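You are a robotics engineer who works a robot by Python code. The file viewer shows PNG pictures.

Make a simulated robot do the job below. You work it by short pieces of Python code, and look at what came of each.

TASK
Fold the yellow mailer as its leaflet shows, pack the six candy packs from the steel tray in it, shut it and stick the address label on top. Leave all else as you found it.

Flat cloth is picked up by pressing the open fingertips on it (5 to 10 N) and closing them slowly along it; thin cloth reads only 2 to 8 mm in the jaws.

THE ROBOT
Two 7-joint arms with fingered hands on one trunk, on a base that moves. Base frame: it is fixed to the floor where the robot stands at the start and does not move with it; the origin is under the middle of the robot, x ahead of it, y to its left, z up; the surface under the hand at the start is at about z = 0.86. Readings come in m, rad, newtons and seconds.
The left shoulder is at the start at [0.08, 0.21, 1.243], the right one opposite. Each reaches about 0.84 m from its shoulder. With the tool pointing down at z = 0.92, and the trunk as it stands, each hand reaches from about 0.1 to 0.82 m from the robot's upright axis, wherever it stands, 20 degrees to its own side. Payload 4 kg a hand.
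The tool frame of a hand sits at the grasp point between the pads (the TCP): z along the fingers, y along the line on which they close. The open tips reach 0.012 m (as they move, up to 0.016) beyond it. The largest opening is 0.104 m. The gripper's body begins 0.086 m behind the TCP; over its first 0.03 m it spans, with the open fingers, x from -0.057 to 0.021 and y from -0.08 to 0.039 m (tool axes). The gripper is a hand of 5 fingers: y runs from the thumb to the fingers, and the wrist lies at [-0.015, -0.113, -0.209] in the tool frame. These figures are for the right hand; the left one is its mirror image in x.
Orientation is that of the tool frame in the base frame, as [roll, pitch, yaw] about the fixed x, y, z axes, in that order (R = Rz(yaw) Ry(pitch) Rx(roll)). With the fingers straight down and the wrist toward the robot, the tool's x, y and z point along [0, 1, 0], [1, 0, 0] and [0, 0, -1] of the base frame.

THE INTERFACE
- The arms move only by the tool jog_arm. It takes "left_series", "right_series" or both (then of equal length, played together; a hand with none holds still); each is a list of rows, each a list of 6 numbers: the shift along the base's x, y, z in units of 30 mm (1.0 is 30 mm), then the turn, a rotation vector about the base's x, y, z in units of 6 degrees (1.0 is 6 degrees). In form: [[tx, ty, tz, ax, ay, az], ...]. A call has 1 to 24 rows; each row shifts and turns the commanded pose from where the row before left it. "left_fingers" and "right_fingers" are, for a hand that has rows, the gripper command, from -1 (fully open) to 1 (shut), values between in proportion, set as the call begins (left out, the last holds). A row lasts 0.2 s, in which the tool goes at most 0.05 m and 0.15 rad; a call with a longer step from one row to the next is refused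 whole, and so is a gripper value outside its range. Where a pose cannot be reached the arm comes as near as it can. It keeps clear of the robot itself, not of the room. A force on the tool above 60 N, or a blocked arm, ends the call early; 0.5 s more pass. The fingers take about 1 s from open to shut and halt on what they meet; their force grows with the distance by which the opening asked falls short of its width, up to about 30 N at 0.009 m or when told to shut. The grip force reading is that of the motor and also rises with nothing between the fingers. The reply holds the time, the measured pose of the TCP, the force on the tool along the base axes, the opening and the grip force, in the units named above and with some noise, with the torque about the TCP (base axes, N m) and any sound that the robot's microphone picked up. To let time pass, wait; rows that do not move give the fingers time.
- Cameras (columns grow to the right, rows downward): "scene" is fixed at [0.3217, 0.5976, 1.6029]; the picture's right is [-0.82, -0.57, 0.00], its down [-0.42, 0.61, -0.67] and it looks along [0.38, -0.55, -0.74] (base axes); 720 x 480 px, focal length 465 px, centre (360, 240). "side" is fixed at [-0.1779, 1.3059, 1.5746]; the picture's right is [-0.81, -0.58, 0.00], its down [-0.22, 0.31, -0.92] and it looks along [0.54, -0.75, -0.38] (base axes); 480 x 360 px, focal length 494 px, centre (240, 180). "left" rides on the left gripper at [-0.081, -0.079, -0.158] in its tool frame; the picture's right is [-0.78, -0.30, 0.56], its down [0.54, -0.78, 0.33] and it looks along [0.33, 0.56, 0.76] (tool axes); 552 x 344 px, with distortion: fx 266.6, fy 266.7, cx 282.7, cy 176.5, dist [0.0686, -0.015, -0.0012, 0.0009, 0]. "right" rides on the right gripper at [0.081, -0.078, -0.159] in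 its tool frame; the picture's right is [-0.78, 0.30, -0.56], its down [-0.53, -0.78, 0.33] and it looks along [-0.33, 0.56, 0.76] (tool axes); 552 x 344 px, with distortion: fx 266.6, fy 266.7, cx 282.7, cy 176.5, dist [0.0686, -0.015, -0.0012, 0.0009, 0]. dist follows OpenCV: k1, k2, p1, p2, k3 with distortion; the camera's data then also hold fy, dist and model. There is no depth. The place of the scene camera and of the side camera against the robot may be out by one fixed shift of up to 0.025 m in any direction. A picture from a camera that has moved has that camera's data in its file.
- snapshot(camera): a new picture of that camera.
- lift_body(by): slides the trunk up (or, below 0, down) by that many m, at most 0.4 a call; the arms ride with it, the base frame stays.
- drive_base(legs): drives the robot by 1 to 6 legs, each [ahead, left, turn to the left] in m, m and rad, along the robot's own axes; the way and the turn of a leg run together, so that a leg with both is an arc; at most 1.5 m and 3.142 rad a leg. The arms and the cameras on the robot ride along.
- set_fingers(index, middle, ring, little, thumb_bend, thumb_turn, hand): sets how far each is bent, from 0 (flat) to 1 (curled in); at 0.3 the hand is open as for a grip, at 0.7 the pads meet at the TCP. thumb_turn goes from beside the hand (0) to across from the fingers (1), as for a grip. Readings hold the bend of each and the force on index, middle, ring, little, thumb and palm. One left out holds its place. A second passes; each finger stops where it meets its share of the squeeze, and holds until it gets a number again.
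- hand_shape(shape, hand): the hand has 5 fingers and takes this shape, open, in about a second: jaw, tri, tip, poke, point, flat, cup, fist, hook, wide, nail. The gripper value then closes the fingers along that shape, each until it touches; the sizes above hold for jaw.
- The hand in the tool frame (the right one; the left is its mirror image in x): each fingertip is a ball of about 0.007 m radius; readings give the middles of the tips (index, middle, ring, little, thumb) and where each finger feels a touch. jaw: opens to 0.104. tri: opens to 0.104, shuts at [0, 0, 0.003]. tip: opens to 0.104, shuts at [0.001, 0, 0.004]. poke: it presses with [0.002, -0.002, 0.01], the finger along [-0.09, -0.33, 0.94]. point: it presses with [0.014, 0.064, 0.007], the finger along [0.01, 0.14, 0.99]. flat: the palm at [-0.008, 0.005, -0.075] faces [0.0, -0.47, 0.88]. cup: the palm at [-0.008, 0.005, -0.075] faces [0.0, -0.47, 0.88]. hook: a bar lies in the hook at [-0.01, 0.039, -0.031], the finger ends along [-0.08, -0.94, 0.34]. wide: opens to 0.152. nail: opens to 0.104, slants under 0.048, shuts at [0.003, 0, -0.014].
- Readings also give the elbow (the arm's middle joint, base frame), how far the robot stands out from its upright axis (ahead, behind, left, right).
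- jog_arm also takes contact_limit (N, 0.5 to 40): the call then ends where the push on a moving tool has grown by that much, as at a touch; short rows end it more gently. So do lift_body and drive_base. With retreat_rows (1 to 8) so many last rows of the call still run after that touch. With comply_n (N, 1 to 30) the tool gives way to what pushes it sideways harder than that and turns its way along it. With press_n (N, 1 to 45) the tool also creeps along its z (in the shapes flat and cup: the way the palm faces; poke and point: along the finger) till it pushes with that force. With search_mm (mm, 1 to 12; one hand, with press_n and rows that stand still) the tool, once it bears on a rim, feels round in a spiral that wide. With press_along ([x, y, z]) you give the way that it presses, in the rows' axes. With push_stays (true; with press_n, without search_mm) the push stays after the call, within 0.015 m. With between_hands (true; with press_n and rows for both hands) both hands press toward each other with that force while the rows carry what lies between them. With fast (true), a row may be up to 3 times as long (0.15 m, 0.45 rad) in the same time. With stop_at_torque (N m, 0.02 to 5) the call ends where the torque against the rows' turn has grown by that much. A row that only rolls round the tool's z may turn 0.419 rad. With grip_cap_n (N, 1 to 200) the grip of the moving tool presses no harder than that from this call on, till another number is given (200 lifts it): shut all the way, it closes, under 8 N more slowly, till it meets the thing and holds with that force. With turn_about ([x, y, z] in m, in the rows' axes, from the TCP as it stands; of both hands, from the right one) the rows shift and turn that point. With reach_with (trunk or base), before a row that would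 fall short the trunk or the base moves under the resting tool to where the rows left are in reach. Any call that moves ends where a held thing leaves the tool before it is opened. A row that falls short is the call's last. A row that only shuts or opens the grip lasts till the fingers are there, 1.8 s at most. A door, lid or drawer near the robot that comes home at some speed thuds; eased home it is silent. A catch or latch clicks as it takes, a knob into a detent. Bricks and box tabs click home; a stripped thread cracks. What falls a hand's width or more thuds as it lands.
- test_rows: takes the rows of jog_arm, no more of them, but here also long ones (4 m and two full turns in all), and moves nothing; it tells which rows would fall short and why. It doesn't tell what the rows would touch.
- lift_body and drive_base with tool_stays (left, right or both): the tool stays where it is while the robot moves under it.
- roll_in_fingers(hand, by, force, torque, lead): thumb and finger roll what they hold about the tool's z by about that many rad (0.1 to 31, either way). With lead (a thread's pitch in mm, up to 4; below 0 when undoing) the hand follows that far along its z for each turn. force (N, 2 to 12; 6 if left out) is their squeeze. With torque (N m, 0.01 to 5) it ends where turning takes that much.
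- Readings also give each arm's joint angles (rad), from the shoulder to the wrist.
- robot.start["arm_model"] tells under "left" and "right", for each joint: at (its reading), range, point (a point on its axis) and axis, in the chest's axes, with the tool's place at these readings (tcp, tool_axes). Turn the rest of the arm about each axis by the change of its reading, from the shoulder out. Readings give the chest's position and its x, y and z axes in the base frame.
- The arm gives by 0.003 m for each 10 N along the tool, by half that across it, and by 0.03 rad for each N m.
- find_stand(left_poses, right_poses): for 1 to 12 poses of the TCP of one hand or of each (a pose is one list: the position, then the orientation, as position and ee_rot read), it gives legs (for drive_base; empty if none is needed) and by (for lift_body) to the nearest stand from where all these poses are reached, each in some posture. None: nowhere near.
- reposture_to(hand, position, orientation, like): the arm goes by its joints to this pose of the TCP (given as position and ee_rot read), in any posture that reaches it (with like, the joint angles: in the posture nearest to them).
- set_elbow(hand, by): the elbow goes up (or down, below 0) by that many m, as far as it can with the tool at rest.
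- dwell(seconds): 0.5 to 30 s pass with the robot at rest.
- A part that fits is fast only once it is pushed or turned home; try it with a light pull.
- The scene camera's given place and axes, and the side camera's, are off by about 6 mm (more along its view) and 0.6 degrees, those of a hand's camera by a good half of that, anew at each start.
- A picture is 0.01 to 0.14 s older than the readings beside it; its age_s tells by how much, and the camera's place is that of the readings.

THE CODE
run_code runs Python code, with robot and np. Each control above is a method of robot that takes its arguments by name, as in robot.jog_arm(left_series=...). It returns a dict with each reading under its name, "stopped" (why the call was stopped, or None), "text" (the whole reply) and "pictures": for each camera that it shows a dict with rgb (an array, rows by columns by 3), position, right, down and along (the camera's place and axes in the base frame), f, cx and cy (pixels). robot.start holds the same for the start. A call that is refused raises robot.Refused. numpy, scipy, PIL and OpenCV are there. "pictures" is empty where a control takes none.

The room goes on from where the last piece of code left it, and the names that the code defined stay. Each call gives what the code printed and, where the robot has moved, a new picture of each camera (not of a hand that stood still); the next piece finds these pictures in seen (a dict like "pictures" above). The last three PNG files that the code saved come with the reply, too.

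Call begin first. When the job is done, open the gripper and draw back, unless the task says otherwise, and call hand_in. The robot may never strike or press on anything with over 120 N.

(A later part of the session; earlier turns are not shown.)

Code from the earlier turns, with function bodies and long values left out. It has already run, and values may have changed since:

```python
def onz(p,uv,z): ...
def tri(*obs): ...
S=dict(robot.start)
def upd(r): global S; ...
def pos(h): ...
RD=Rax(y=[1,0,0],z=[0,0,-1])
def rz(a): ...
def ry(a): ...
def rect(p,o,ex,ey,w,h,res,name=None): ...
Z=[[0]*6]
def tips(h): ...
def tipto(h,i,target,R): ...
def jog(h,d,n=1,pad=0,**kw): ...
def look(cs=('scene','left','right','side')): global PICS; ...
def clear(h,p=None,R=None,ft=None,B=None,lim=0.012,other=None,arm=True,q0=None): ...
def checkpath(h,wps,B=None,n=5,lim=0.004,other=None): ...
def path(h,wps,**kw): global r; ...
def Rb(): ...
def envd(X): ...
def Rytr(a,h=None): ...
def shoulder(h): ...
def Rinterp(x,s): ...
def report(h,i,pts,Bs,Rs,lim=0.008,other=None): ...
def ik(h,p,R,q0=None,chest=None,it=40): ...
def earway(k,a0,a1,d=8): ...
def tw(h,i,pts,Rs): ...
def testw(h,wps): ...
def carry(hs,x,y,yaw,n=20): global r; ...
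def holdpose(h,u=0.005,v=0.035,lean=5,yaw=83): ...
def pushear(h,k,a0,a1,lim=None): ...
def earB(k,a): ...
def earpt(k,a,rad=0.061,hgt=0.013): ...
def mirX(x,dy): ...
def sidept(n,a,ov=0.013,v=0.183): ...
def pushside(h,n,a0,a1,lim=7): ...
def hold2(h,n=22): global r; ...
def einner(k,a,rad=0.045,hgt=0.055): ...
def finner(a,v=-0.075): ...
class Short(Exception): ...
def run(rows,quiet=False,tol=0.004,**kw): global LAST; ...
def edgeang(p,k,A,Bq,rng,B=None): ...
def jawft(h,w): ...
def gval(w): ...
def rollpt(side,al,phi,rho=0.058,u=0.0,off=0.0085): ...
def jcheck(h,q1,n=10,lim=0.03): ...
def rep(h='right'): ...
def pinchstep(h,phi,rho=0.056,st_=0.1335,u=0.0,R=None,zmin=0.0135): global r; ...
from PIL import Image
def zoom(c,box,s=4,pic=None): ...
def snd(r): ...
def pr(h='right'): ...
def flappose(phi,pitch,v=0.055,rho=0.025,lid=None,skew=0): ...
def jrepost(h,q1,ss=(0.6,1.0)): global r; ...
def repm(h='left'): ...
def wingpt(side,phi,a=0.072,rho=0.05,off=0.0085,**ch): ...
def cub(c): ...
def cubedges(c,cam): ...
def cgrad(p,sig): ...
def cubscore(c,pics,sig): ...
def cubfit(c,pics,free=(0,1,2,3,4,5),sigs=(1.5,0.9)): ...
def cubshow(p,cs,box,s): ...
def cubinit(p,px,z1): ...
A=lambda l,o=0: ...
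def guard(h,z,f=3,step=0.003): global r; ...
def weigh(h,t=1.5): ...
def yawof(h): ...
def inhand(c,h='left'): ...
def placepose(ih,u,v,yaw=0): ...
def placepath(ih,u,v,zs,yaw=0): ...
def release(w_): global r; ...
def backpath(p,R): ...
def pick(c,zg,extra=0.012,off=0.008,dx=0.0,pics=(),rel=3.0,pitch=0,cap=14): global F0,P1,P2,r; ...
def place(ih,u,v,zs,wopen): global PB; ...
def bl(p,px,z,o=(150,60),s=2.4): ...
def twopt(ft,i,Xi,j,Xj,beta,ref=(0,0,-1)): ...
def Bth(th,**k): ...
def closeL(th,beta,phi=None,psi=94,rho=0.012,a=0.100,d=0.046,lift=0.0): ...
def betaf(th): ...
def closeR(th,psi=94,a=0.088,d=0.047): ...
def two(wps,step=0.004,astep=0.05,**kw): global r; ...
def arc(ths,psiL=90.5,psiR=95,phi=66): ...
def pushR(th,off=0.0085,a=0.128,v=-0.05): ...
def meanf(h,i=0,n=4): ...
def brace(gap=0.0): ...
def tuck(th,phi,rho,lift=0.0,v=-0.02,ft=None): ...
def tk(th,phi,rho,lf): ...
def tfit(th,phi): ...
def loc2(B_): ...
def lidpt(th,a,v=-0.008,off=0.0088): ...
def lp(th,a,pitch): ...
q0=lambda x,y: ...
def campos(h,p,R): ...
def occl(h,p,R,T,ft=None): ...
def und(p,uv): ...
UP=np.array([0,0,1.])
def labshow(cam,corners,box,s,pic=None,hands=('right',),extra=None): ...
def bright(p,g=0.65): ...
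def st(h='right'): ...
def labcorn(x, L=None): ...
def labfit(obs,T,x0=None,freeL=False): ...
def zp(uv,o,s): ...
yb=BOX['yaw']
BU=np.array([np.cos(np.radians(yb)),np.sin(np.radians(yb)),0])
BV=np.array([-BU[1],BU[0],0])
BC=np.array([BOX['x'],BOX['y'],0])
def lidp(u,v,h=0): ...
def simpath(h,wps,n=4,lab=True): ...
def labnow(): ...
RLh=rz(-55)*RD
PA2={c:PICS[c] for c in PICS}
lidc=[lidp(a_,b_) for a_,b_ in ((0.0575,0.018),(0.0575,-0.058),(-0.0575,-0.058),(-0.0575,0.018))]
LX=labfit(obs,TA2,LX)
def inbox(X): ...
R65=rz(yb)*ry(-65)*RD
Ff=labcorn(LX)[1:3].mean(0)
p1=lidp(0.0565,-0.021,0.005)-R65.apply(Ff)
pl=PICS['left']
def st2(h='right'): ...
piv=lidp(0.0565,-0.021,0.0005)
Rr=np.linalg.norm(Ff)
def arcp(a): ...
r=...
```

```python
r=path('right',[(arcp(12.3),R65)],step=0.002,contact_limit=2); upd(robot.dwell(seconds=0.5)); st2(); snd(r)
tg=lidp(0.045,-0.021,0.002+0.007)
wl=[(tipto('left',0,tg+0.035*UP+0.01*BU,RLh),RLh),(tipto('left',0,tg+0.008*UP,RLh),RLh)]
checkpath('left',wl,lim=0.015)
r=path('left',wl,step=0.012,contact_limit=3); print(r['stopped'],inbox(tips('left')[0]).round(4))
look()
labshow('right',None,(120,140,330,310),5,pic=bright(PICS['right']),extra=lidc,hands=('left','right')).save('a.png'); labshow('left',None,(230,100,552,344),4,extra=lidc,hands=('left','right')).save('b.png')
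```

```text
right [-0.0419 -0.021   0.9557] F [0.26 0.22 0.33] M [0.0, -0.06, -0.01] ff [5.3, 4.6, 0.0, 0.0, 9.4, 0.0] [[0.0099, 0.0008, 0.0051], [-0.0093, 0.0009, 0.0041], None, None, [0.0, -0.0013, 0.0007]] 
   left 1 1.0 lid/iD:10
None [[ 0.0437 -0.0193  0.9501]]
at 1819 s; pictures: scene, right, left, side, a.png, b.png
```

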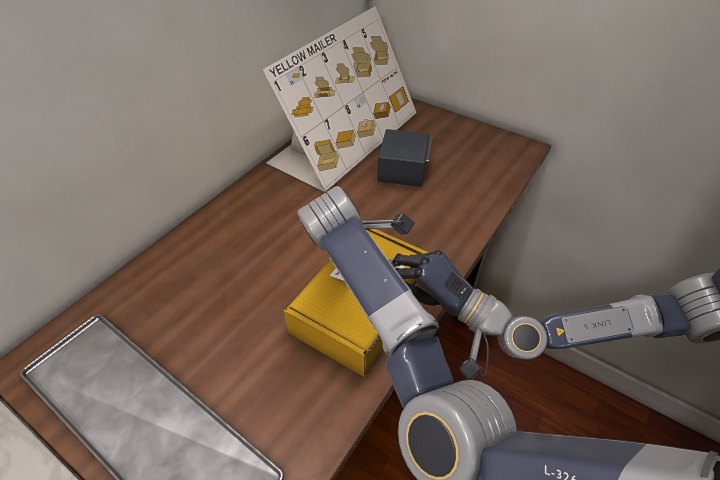

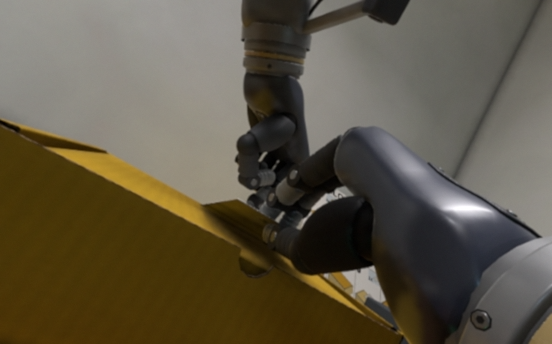

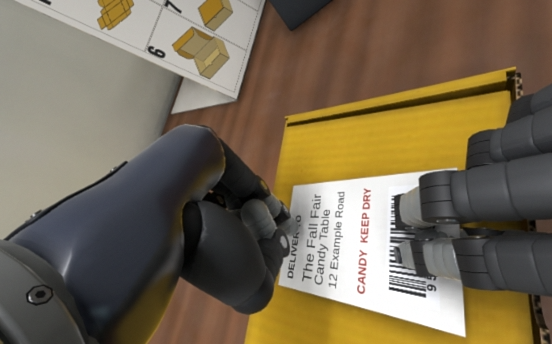

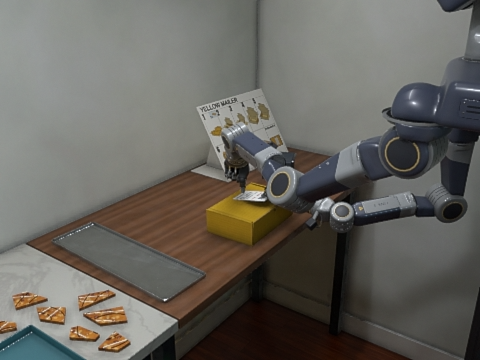

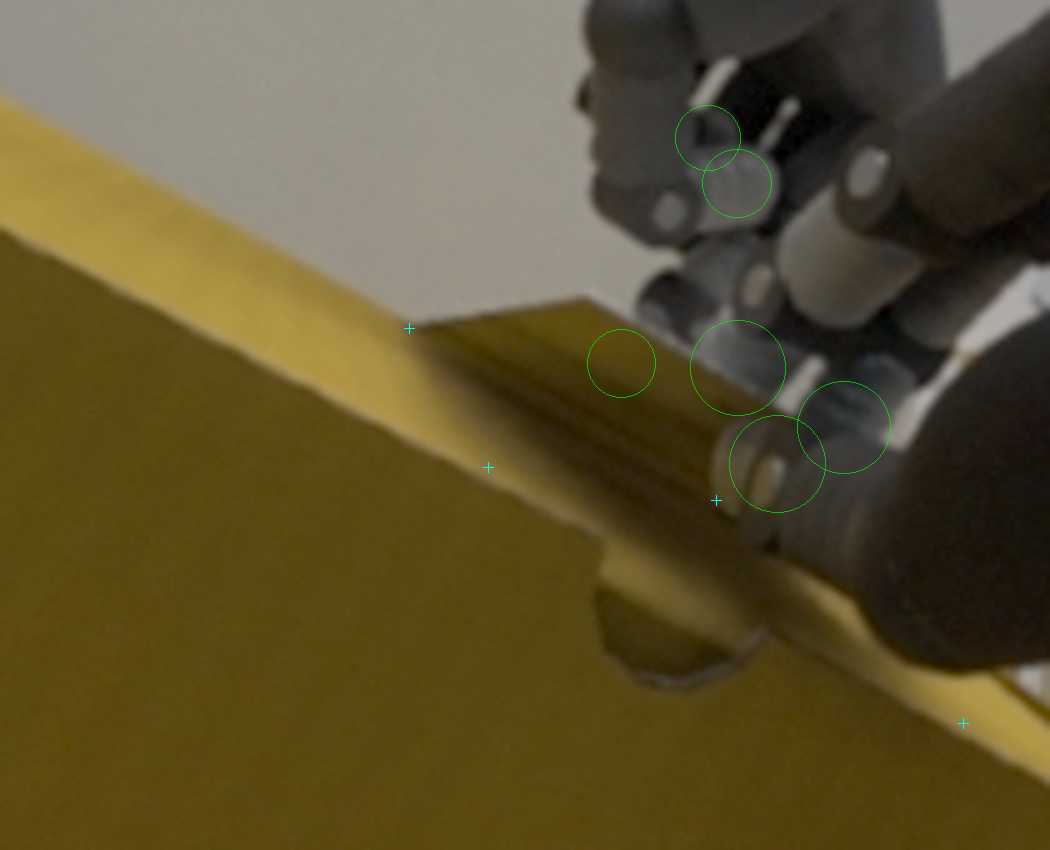

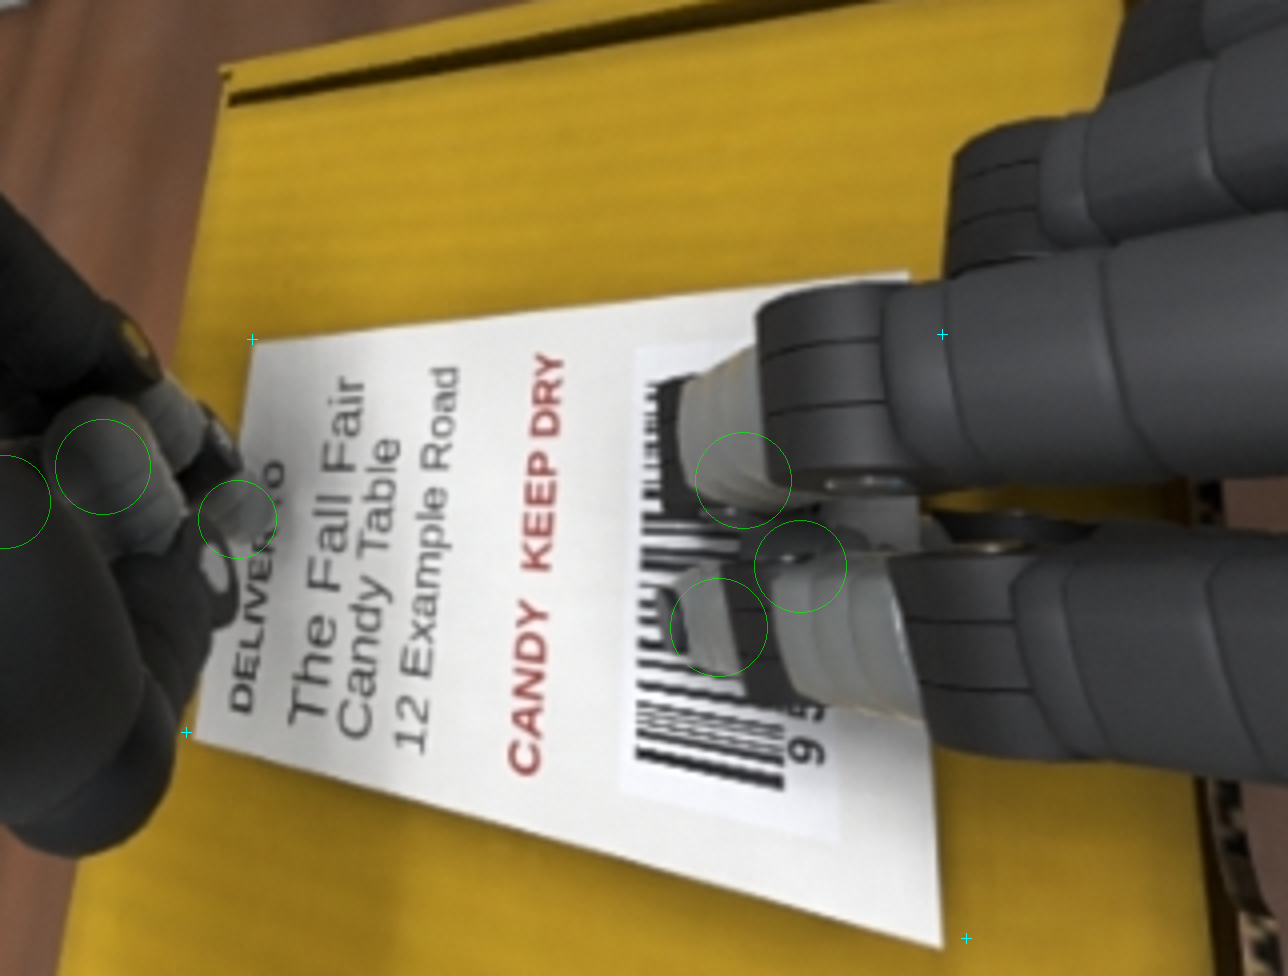

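```python
upd(robot.dwell(seconds=0.5)); st2('left')
r=upd(robot.jog_arm(left_series=[[0,0,-0.001/0.03,0,0,0]]*4,contact_limit=1.0)); print(r['stopped'],inbox(tips('left')[0]).round(4),S['left_finger forces'])
r=upd(robot.jog_arm(left_series=Z*8,press_n=1.2,press_along=[0,0,-1],push_stays=True)); print([l for l in r['text'].split('\n') if not l.startswith(('left_','right_','trunk','robot','stands','chest','t:'))])
st2('left'); st2('right'); print(inbox(tips('left')[0]).round(4)); snd(r)
look()
labshow('left',None,(230,100,552,344),4,extra=lidc,hands=('left','right')).save('b.png')
```

```text
left [ 0.0461 -0.0188  0.9526] F [ 0.09  0.25 -0.18] M [-0.01, 0.0, -0.01] ff [0.0, 0.0, 0.1, 0.0, 0.0, 0.1] [None, [0.009, 0.0402, 0.0117], None, None, None] 
None [[ 0.0459 -0.0215  0.9468]] [0.0, 0.1, 0.0, 0.0, 0.0, 0.0]
["left joints allow a turn about the tool's z of: [0.349, -1.745]"]
left [ 0.0477 -0.0206  0.9494] F [-0.07 -0.12  1.37] M [0.01, -0.01, 0.0] ff [0.3, 0.0, 0.0, 0.1, 0.0, 0.1] [None, [0.009, 0.0402, 0.0117], None, None, None] 
right [-0.0421 -0.0212  0.9558] F [0.22 0.12 0.11] M [0.0, 0.0, 0.0] ff [6.1, 3.6, 0.0, 0.0, 9.5, 0.0] [[0.0091, 0.001, 0.0056], [-0.0093, -0.0005, 0.0048], None, None, [-0.0001, -0.0009, 0.0016]] 
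[[ 0.0469 -0.0236  0.9471]]
at 1823 s; pictures: scene, left, side, b.png
```

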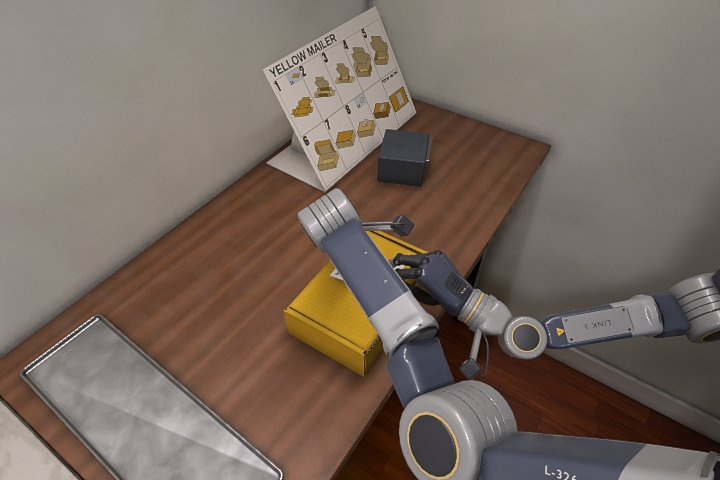

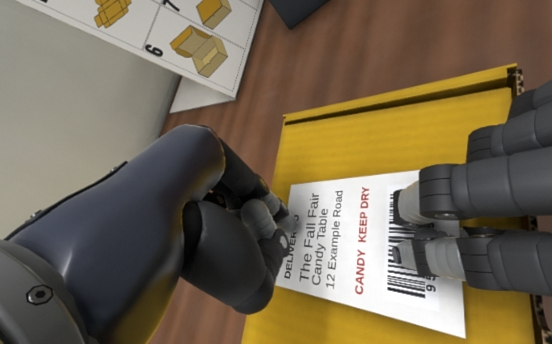

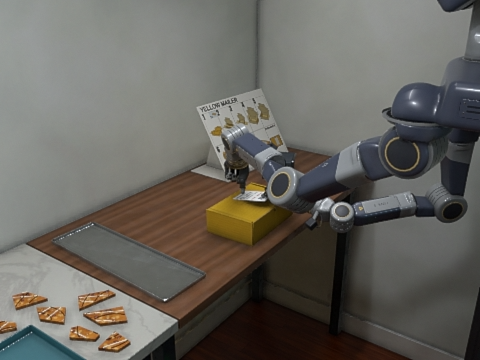

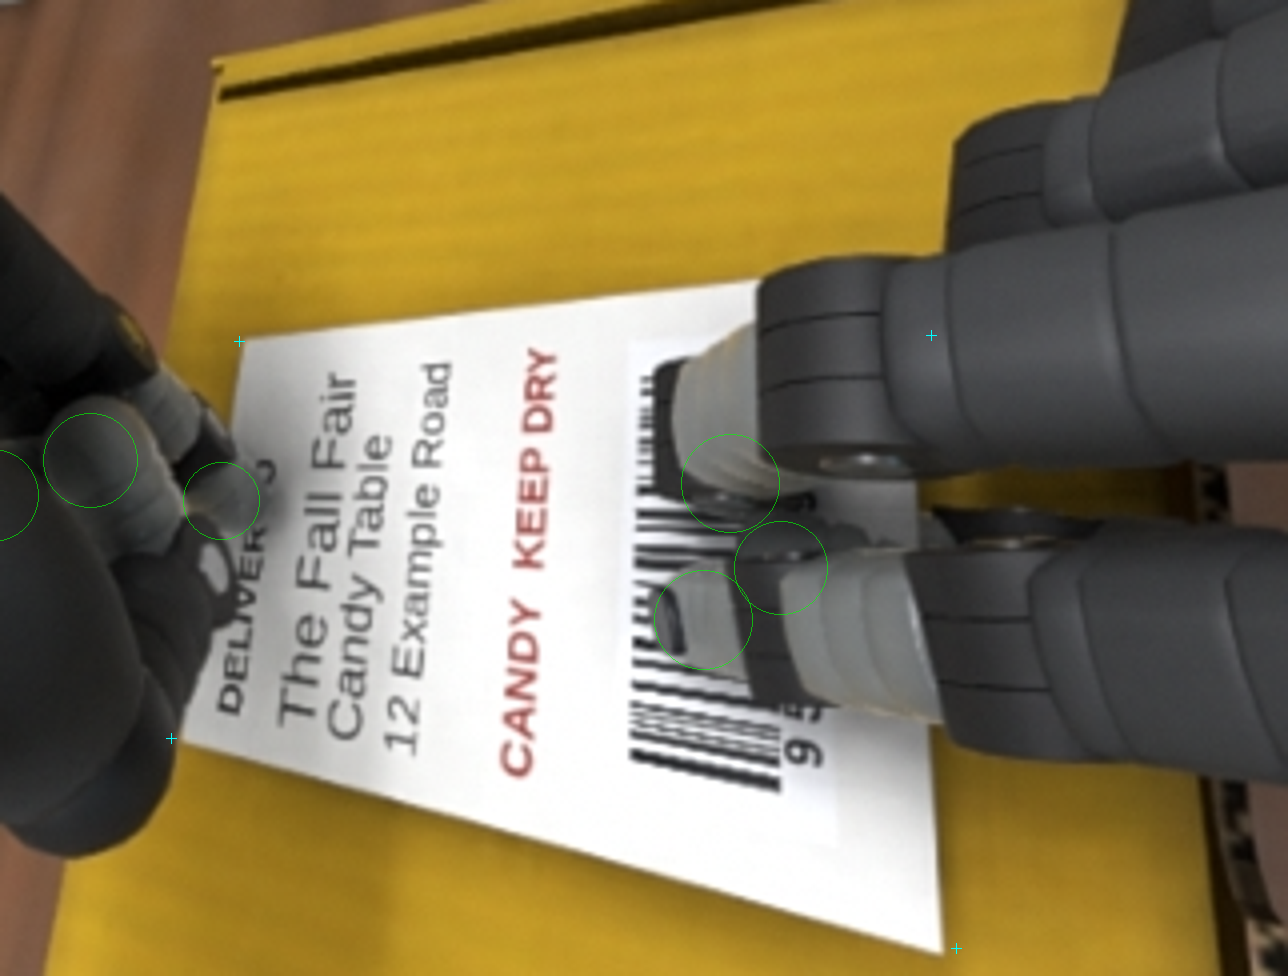

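```python
r=upd(robot.dwell(seconds=1.0)); print(r.get('left_still pressing with')); st2('left')
if S['left_finger forces'][0]<0.6:
    r=upd(robot.jog_arm(left_series=Z*8,press_n=1.5,press_along=[0,0,-1],push_stays=True)); r=upd(robot.dwell(seconds=1.0)); print(r.get('left_still pressing with')); st2('left')
print(inbox(tips('left')[0]).round(4))
if S['left_finger forces'][0]>=0.6:
    r=upd(robot.set_fingers(index=0.58,middle=0.58,hand='right')); snd(r); print(r['stopped'],np.round(S['right_fingertips'],4).tolist(),S['right_bend'])
    r=upd(robot.dwell(seconds=0.5)); st2('left'); st2('right')
look()
labshow('right',None,(120,140,330,310),5,pic=bright(PICS['right']),extra=lidc,hands=()).save('a.png');labshow('left',None,(230,100,552,344),4,extra=lidc,hands=()).save('b.png')
```

```text
1.2
left [ 0.0477 -0.0209  0.9492] F [0.33 0.06 0.73] M [-0.01, -0.03, -0.02] ff [1.6, 0.0, 0.0, 0.0, 0.0, 0.1] [[-0.0047, 0.0031, 0.0113], None, None, None, None] 
[[ 0.0473 -0.0232  0.9464]]
None [[0.0107, 0.0143, 0.0069], [-0.0085, 0.0148, 0.0031], [-0.0251, -0.0036, -0.0655], [-0.0372, -0.0056, -0.0706], [-0.0003, -0.0064, 0.0031]] [0.59, 0.64, 1.0, 1.0, 0.71, 1.0]
left [ 0.0469 -0.0205  0.949 ] F [-0.01  0.53  1.31] M [0.03, 0.0, -0.03] ff [2.7, 0.1, 0.1, 0.0, 0.1, 0.0] [[-0.0051, 0.0043, 0.0112], None, None, None, None] 
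right [-0.0422 -0.0212  0.9557] F [ 0.1  -0.52  0.17] M [0.0, -0.02, 0.06] ff [0.0, 0.1, 0.0, 0.1, 0.3, 0.0] [None, None, None, None, [-0.0002, 0.0007, 0.0009]]
at 1826 s; pictures: scene, right, side, a.png, b.png
```

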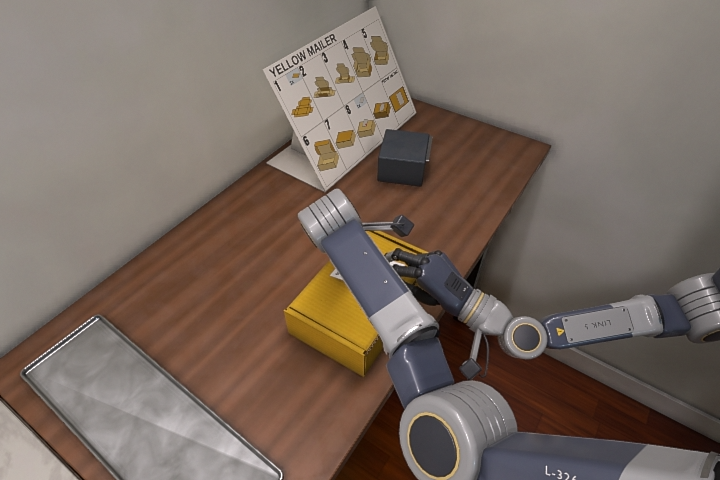

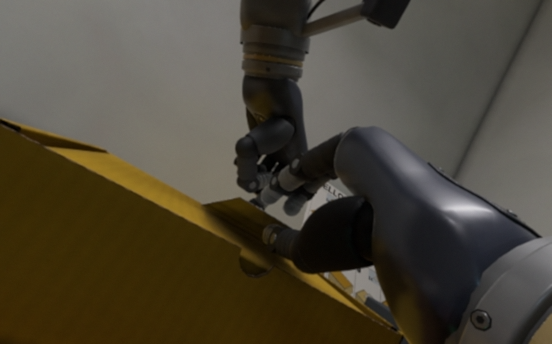

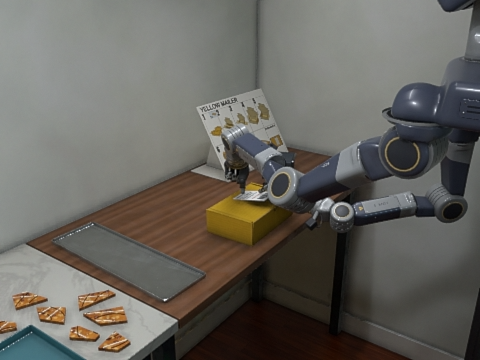

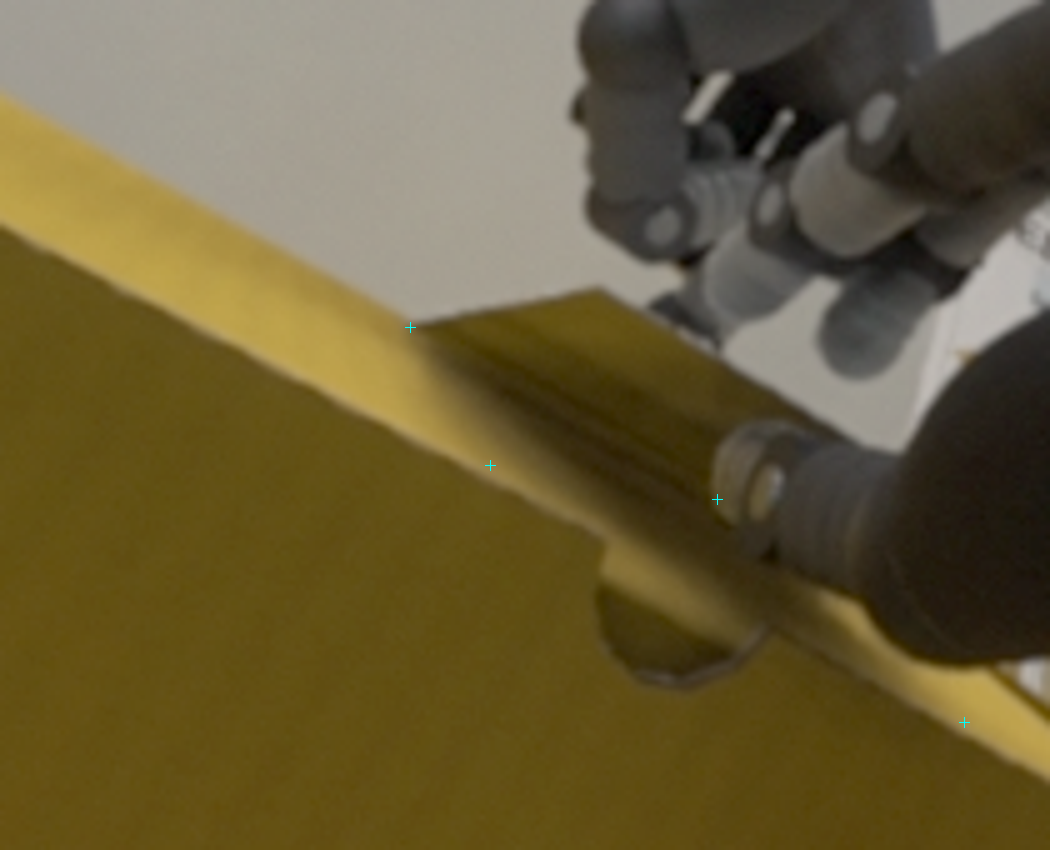

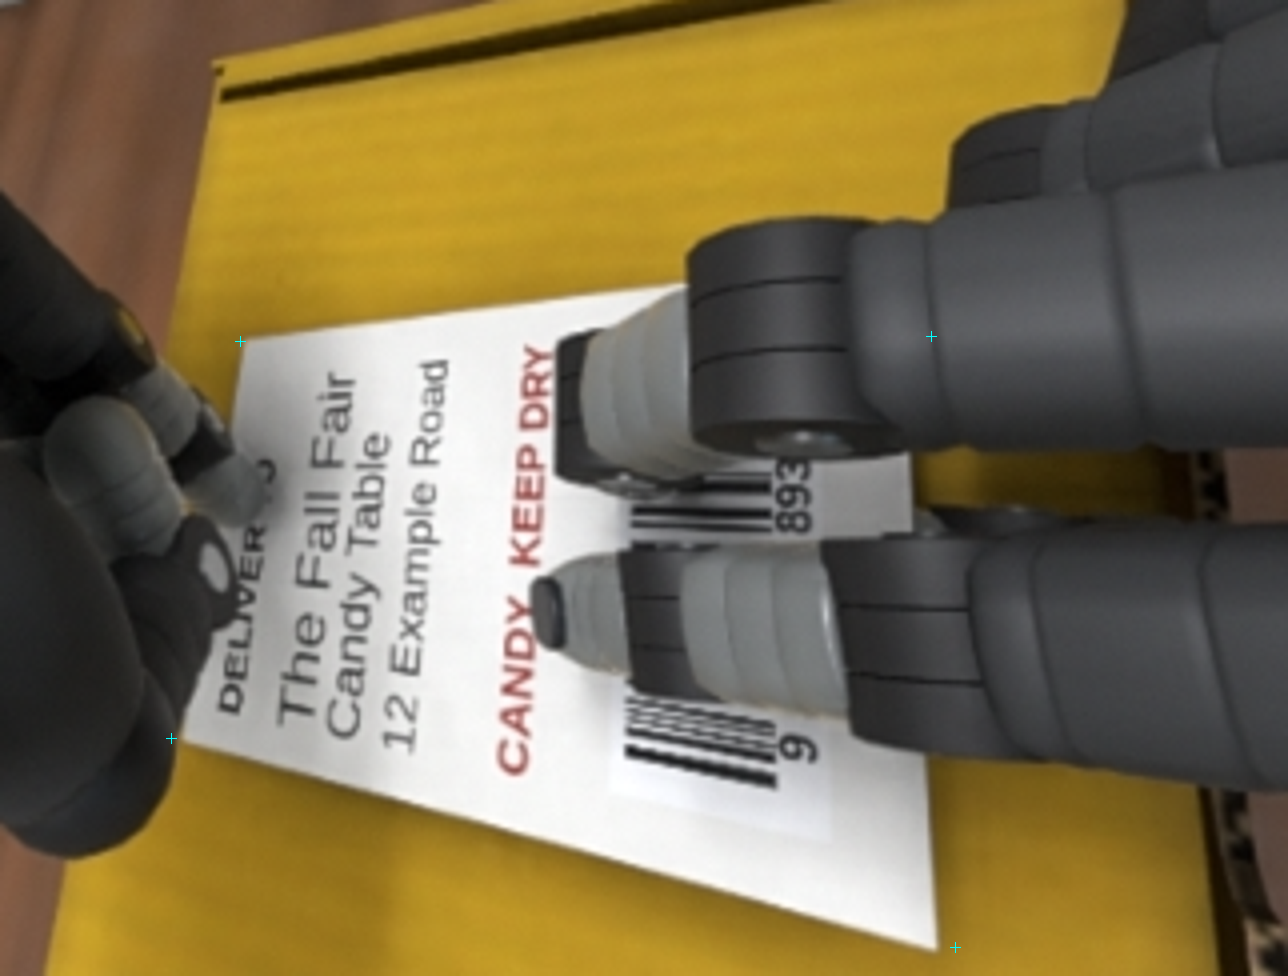

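```python
for k in range(3):
    r=jog('right',-0.009*BU,4,pad=2,contact_limit=3); st2('right'); print('   left',S['left_finger forces'][0],inbox(tips('left')[0]).round(4)); snd(r)
    if r['stopped']: print(r['stopped']); break
look()
labshow('right',None,(120,140,330,310),5,pic=bright(PICS['right']),extra=lidc,hands=()).save('a.png');labshow('left',None,(230,100,552,344),4,extra=lidc,hands=()).save('b.png')
```

```text
right [-0.0507 -0.0218  0.9538] F [ 0.07 -0.31  0.02] M [0.0, -0.03, 0.01] ff [0.0, 0.0, 0.0, 0.0, 0.1, 0.1] [None, None, None, None, [-0.0002, 0.0007, 0.0009]] 
   left 0.7 [[ 0.044  -0.0204  0.9461]]
right [-0.0615 -0.0212  0.9536] F [-0.2   0.15 -0.09] M [0.01, 0.04, 0.0] ff [0.0, 0.0, 0.1, 0.0, 0.2, 0.0] [None, None, None, None, [-0.0002, 0.0007, 0.0009]] 
   left 1.4 [[ 0.0463 -0.0222  0.9447]]
right [-0.069  -0.0228  0.9543] F [-0.27 -0.19 -0.02] M [0.01, 0.02, 0.0] ff [0.0, 0.0, 0.0, 0.1, 0.0, 0.0] [None, None, None, None, [-0.0002, 0.0007, 0.0009]] 
   left 0.1 [[ 0.0454 -0.0232  0.9427]]
at 1831 s; pictures: scene, right, side, a.png, b.png
```

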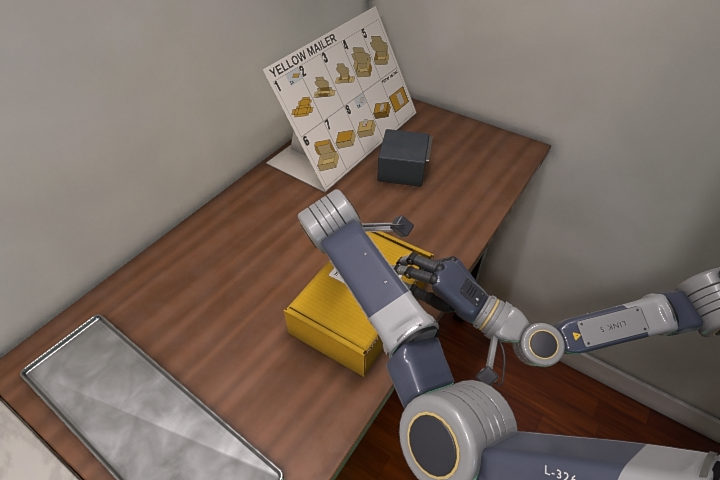

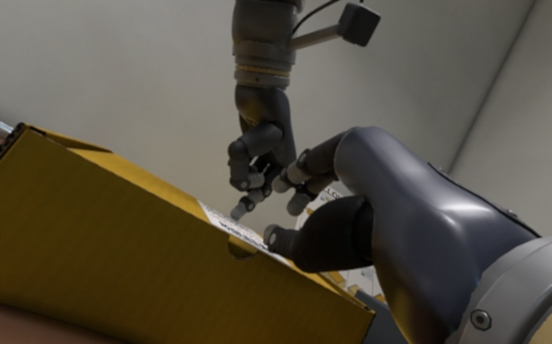

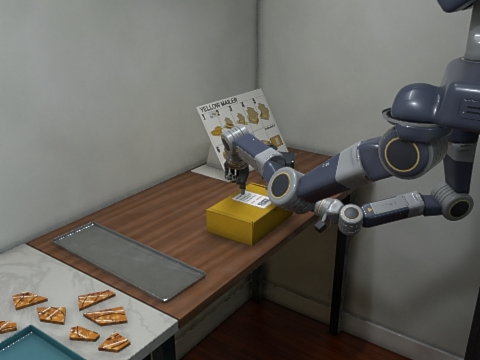

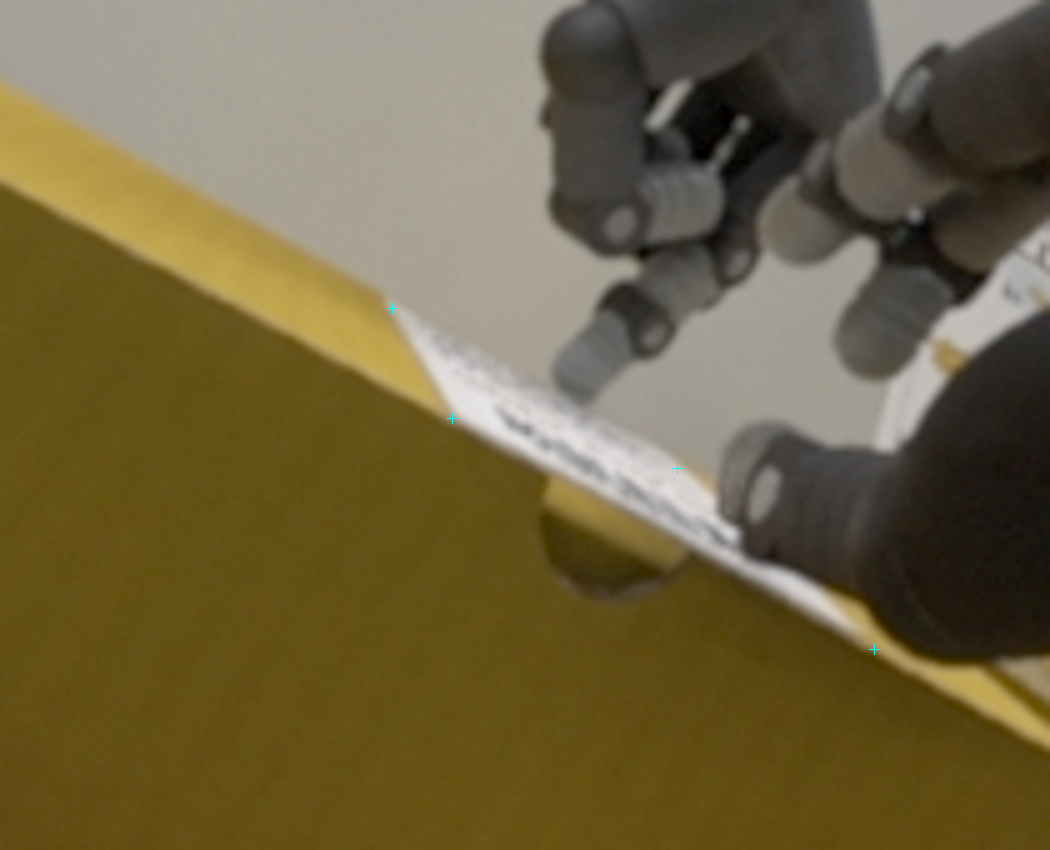

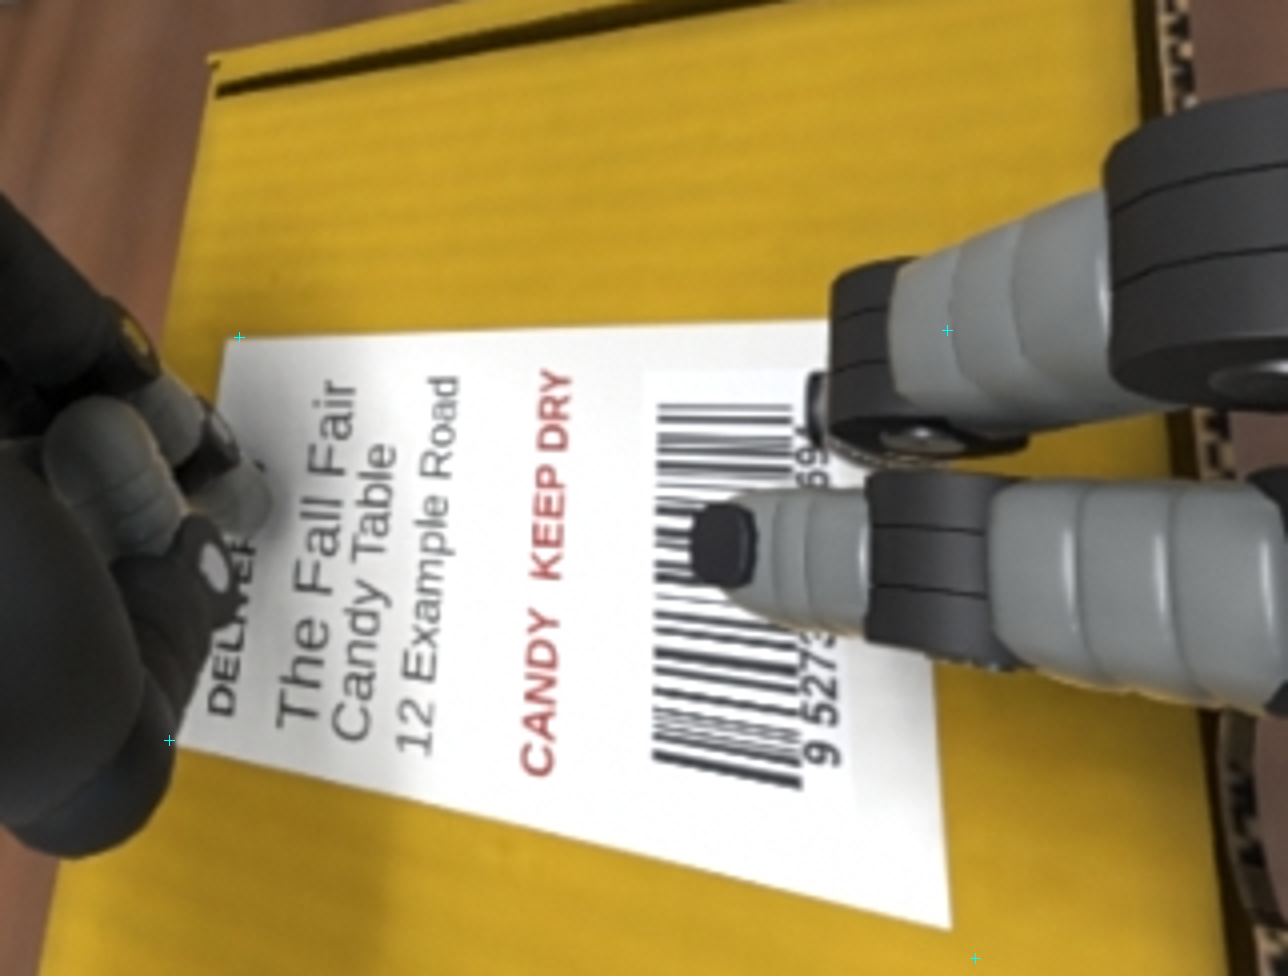

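```python
w=[(pos('right')-0.03*BU+0.02*UP,R65),(lidp(-0.11,-0.12,0.09),rz(yb)*ry(-45)*RD)]
checkpath('right',w,lim=0.01); testw('right',w)
r=path('right',w,step=0.015,astep=0.07,contact_limit=5); print(r['stopped'],pos('right'),S['right_joint angles'])
r=jog('left',0.03*UP,5); r=path('left',[(lidp(0.065,0.02,0.07),RLh)],step=0.02)
upd(robot.dwell(seconds=0.5)); look()
def lidortho(pic,res=0.00025,z=0.9345):
    # picture of the lid from above: back edge on top, box's left on the left
    return Image.fromarray(rect(pic,BC+0.10*BU+0.145*BV+z*UP,-BV,-BU,0.29,0.20,res))
lidortho(PICS['left']).save('a.png'); lidortho(PICS['right']).save('b.png')
```

```text
right 0 0.2 F/tD:8
every row is in reach
None [0.5019 0.0687 1.0224] [1.466, 0.604, -2.136, 2.08, -0.756, -0.838, 1.257]
at 1841 s; pictures: scene, right, left, side, a.png, b.png
```

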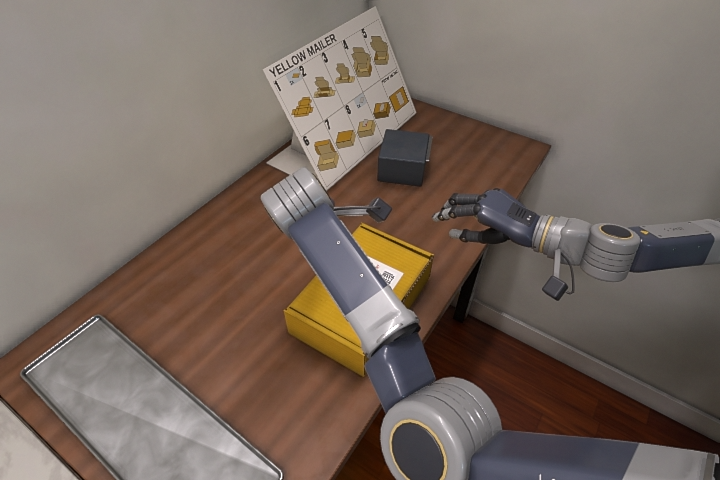

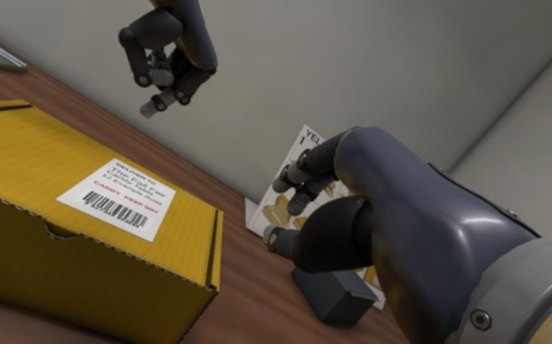

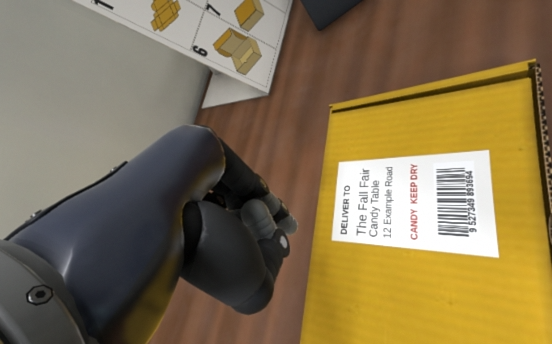

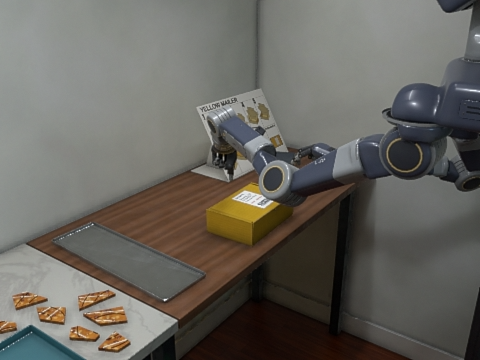

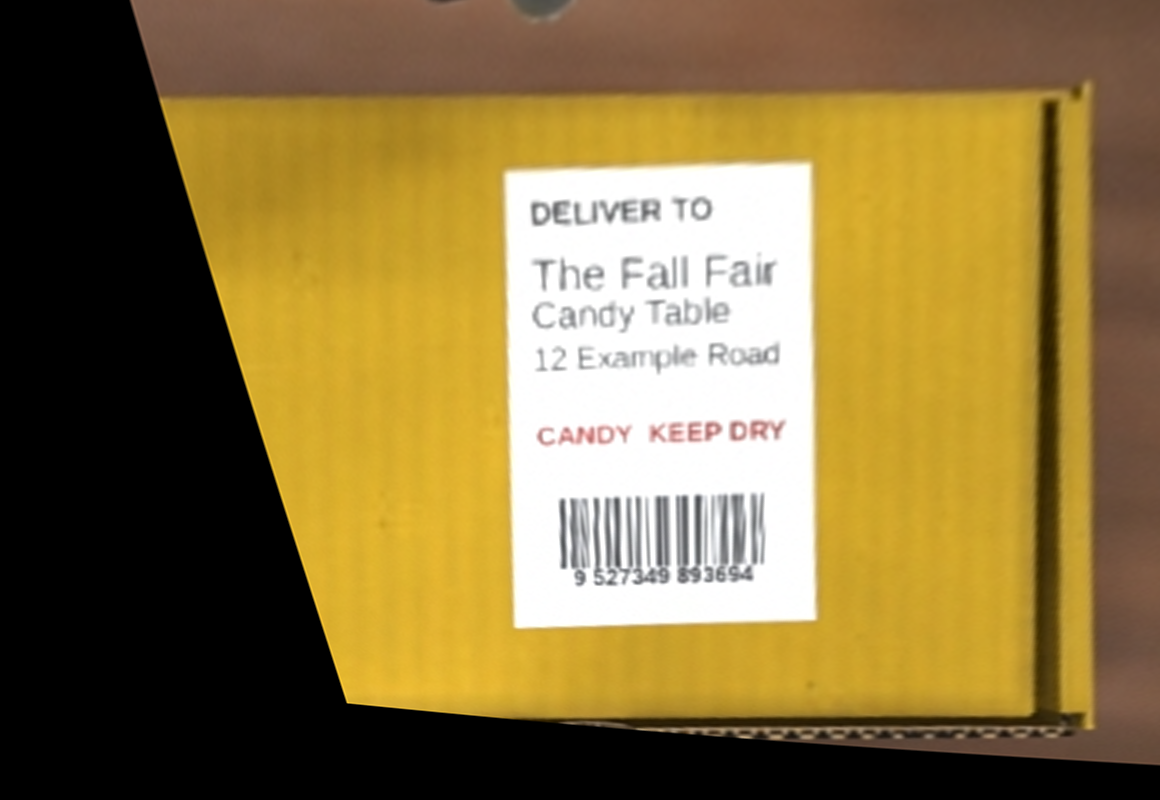

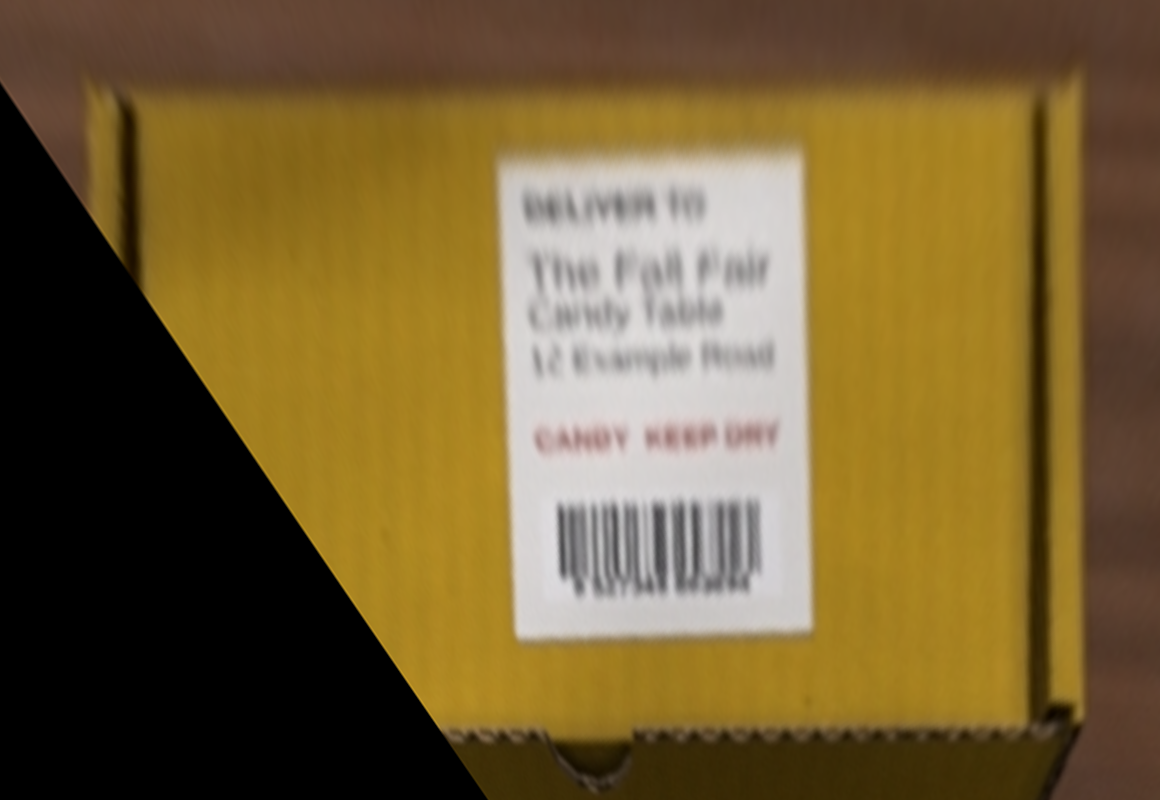

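```python
LCU,LCV=0.001,-0.020
def pressat(u,v,f=8,rows=8,R=None,h='left'):
    R=R or RLh; tg=lidp(u,v,0.0085)
    path(h,[(tipto(h,0,tg+0.012*UP,R),R)],step=0.015)
    r=upd(robot.jog_arm(**{h+'_series':[[0,0,-0.002/0.03,0,0,0]]*9},contact_limit=1.5)); z0=inbox(tips(h)[0])[0]
    r=upd(robot.jog_arm(**{h+'_series':Z*rows},press_n=f,press_along=[0,0,-1])); snd(r)
    print((u,v),'touch',z0.round(4),'pressed',inbox(tips(h)[0])[0].round(4),'F',S[h+'_ft_force'],'finger',S[h+'_finger forces'][0],(r['stopped'] or '')[:60])
    jog(h,0.016*UP,3); return r
print(clear('left',tipto('left',0,lidp(-0.045,-0.05,0.009),RLh),RLh,lim=0.03))
r=pressat(LCU,LCV,8,10)
print([l for l in r['text'].split('\n') if not l.startswith(('left_','right_','trunk','robot','stands','chest','t:'))])
look(); lidortho(PICS['right']).save('b.png')
```

```text
lid/iD:2 other-20:iD/palm:15 T/iD:22 F/iD:28
(0.001, -0.02) touch [ 0.0016 -0.0192  0.9436] pressed [ 4.000e-04 -2.050e-02  9.417e-01] F [1.0, -1.0, 7.5] finger 6.9 
["left joints allow a turn about the tool's z of: [0.698, -2.094]"]
at 1849 s; pictures: scene, left, side, b.png
```

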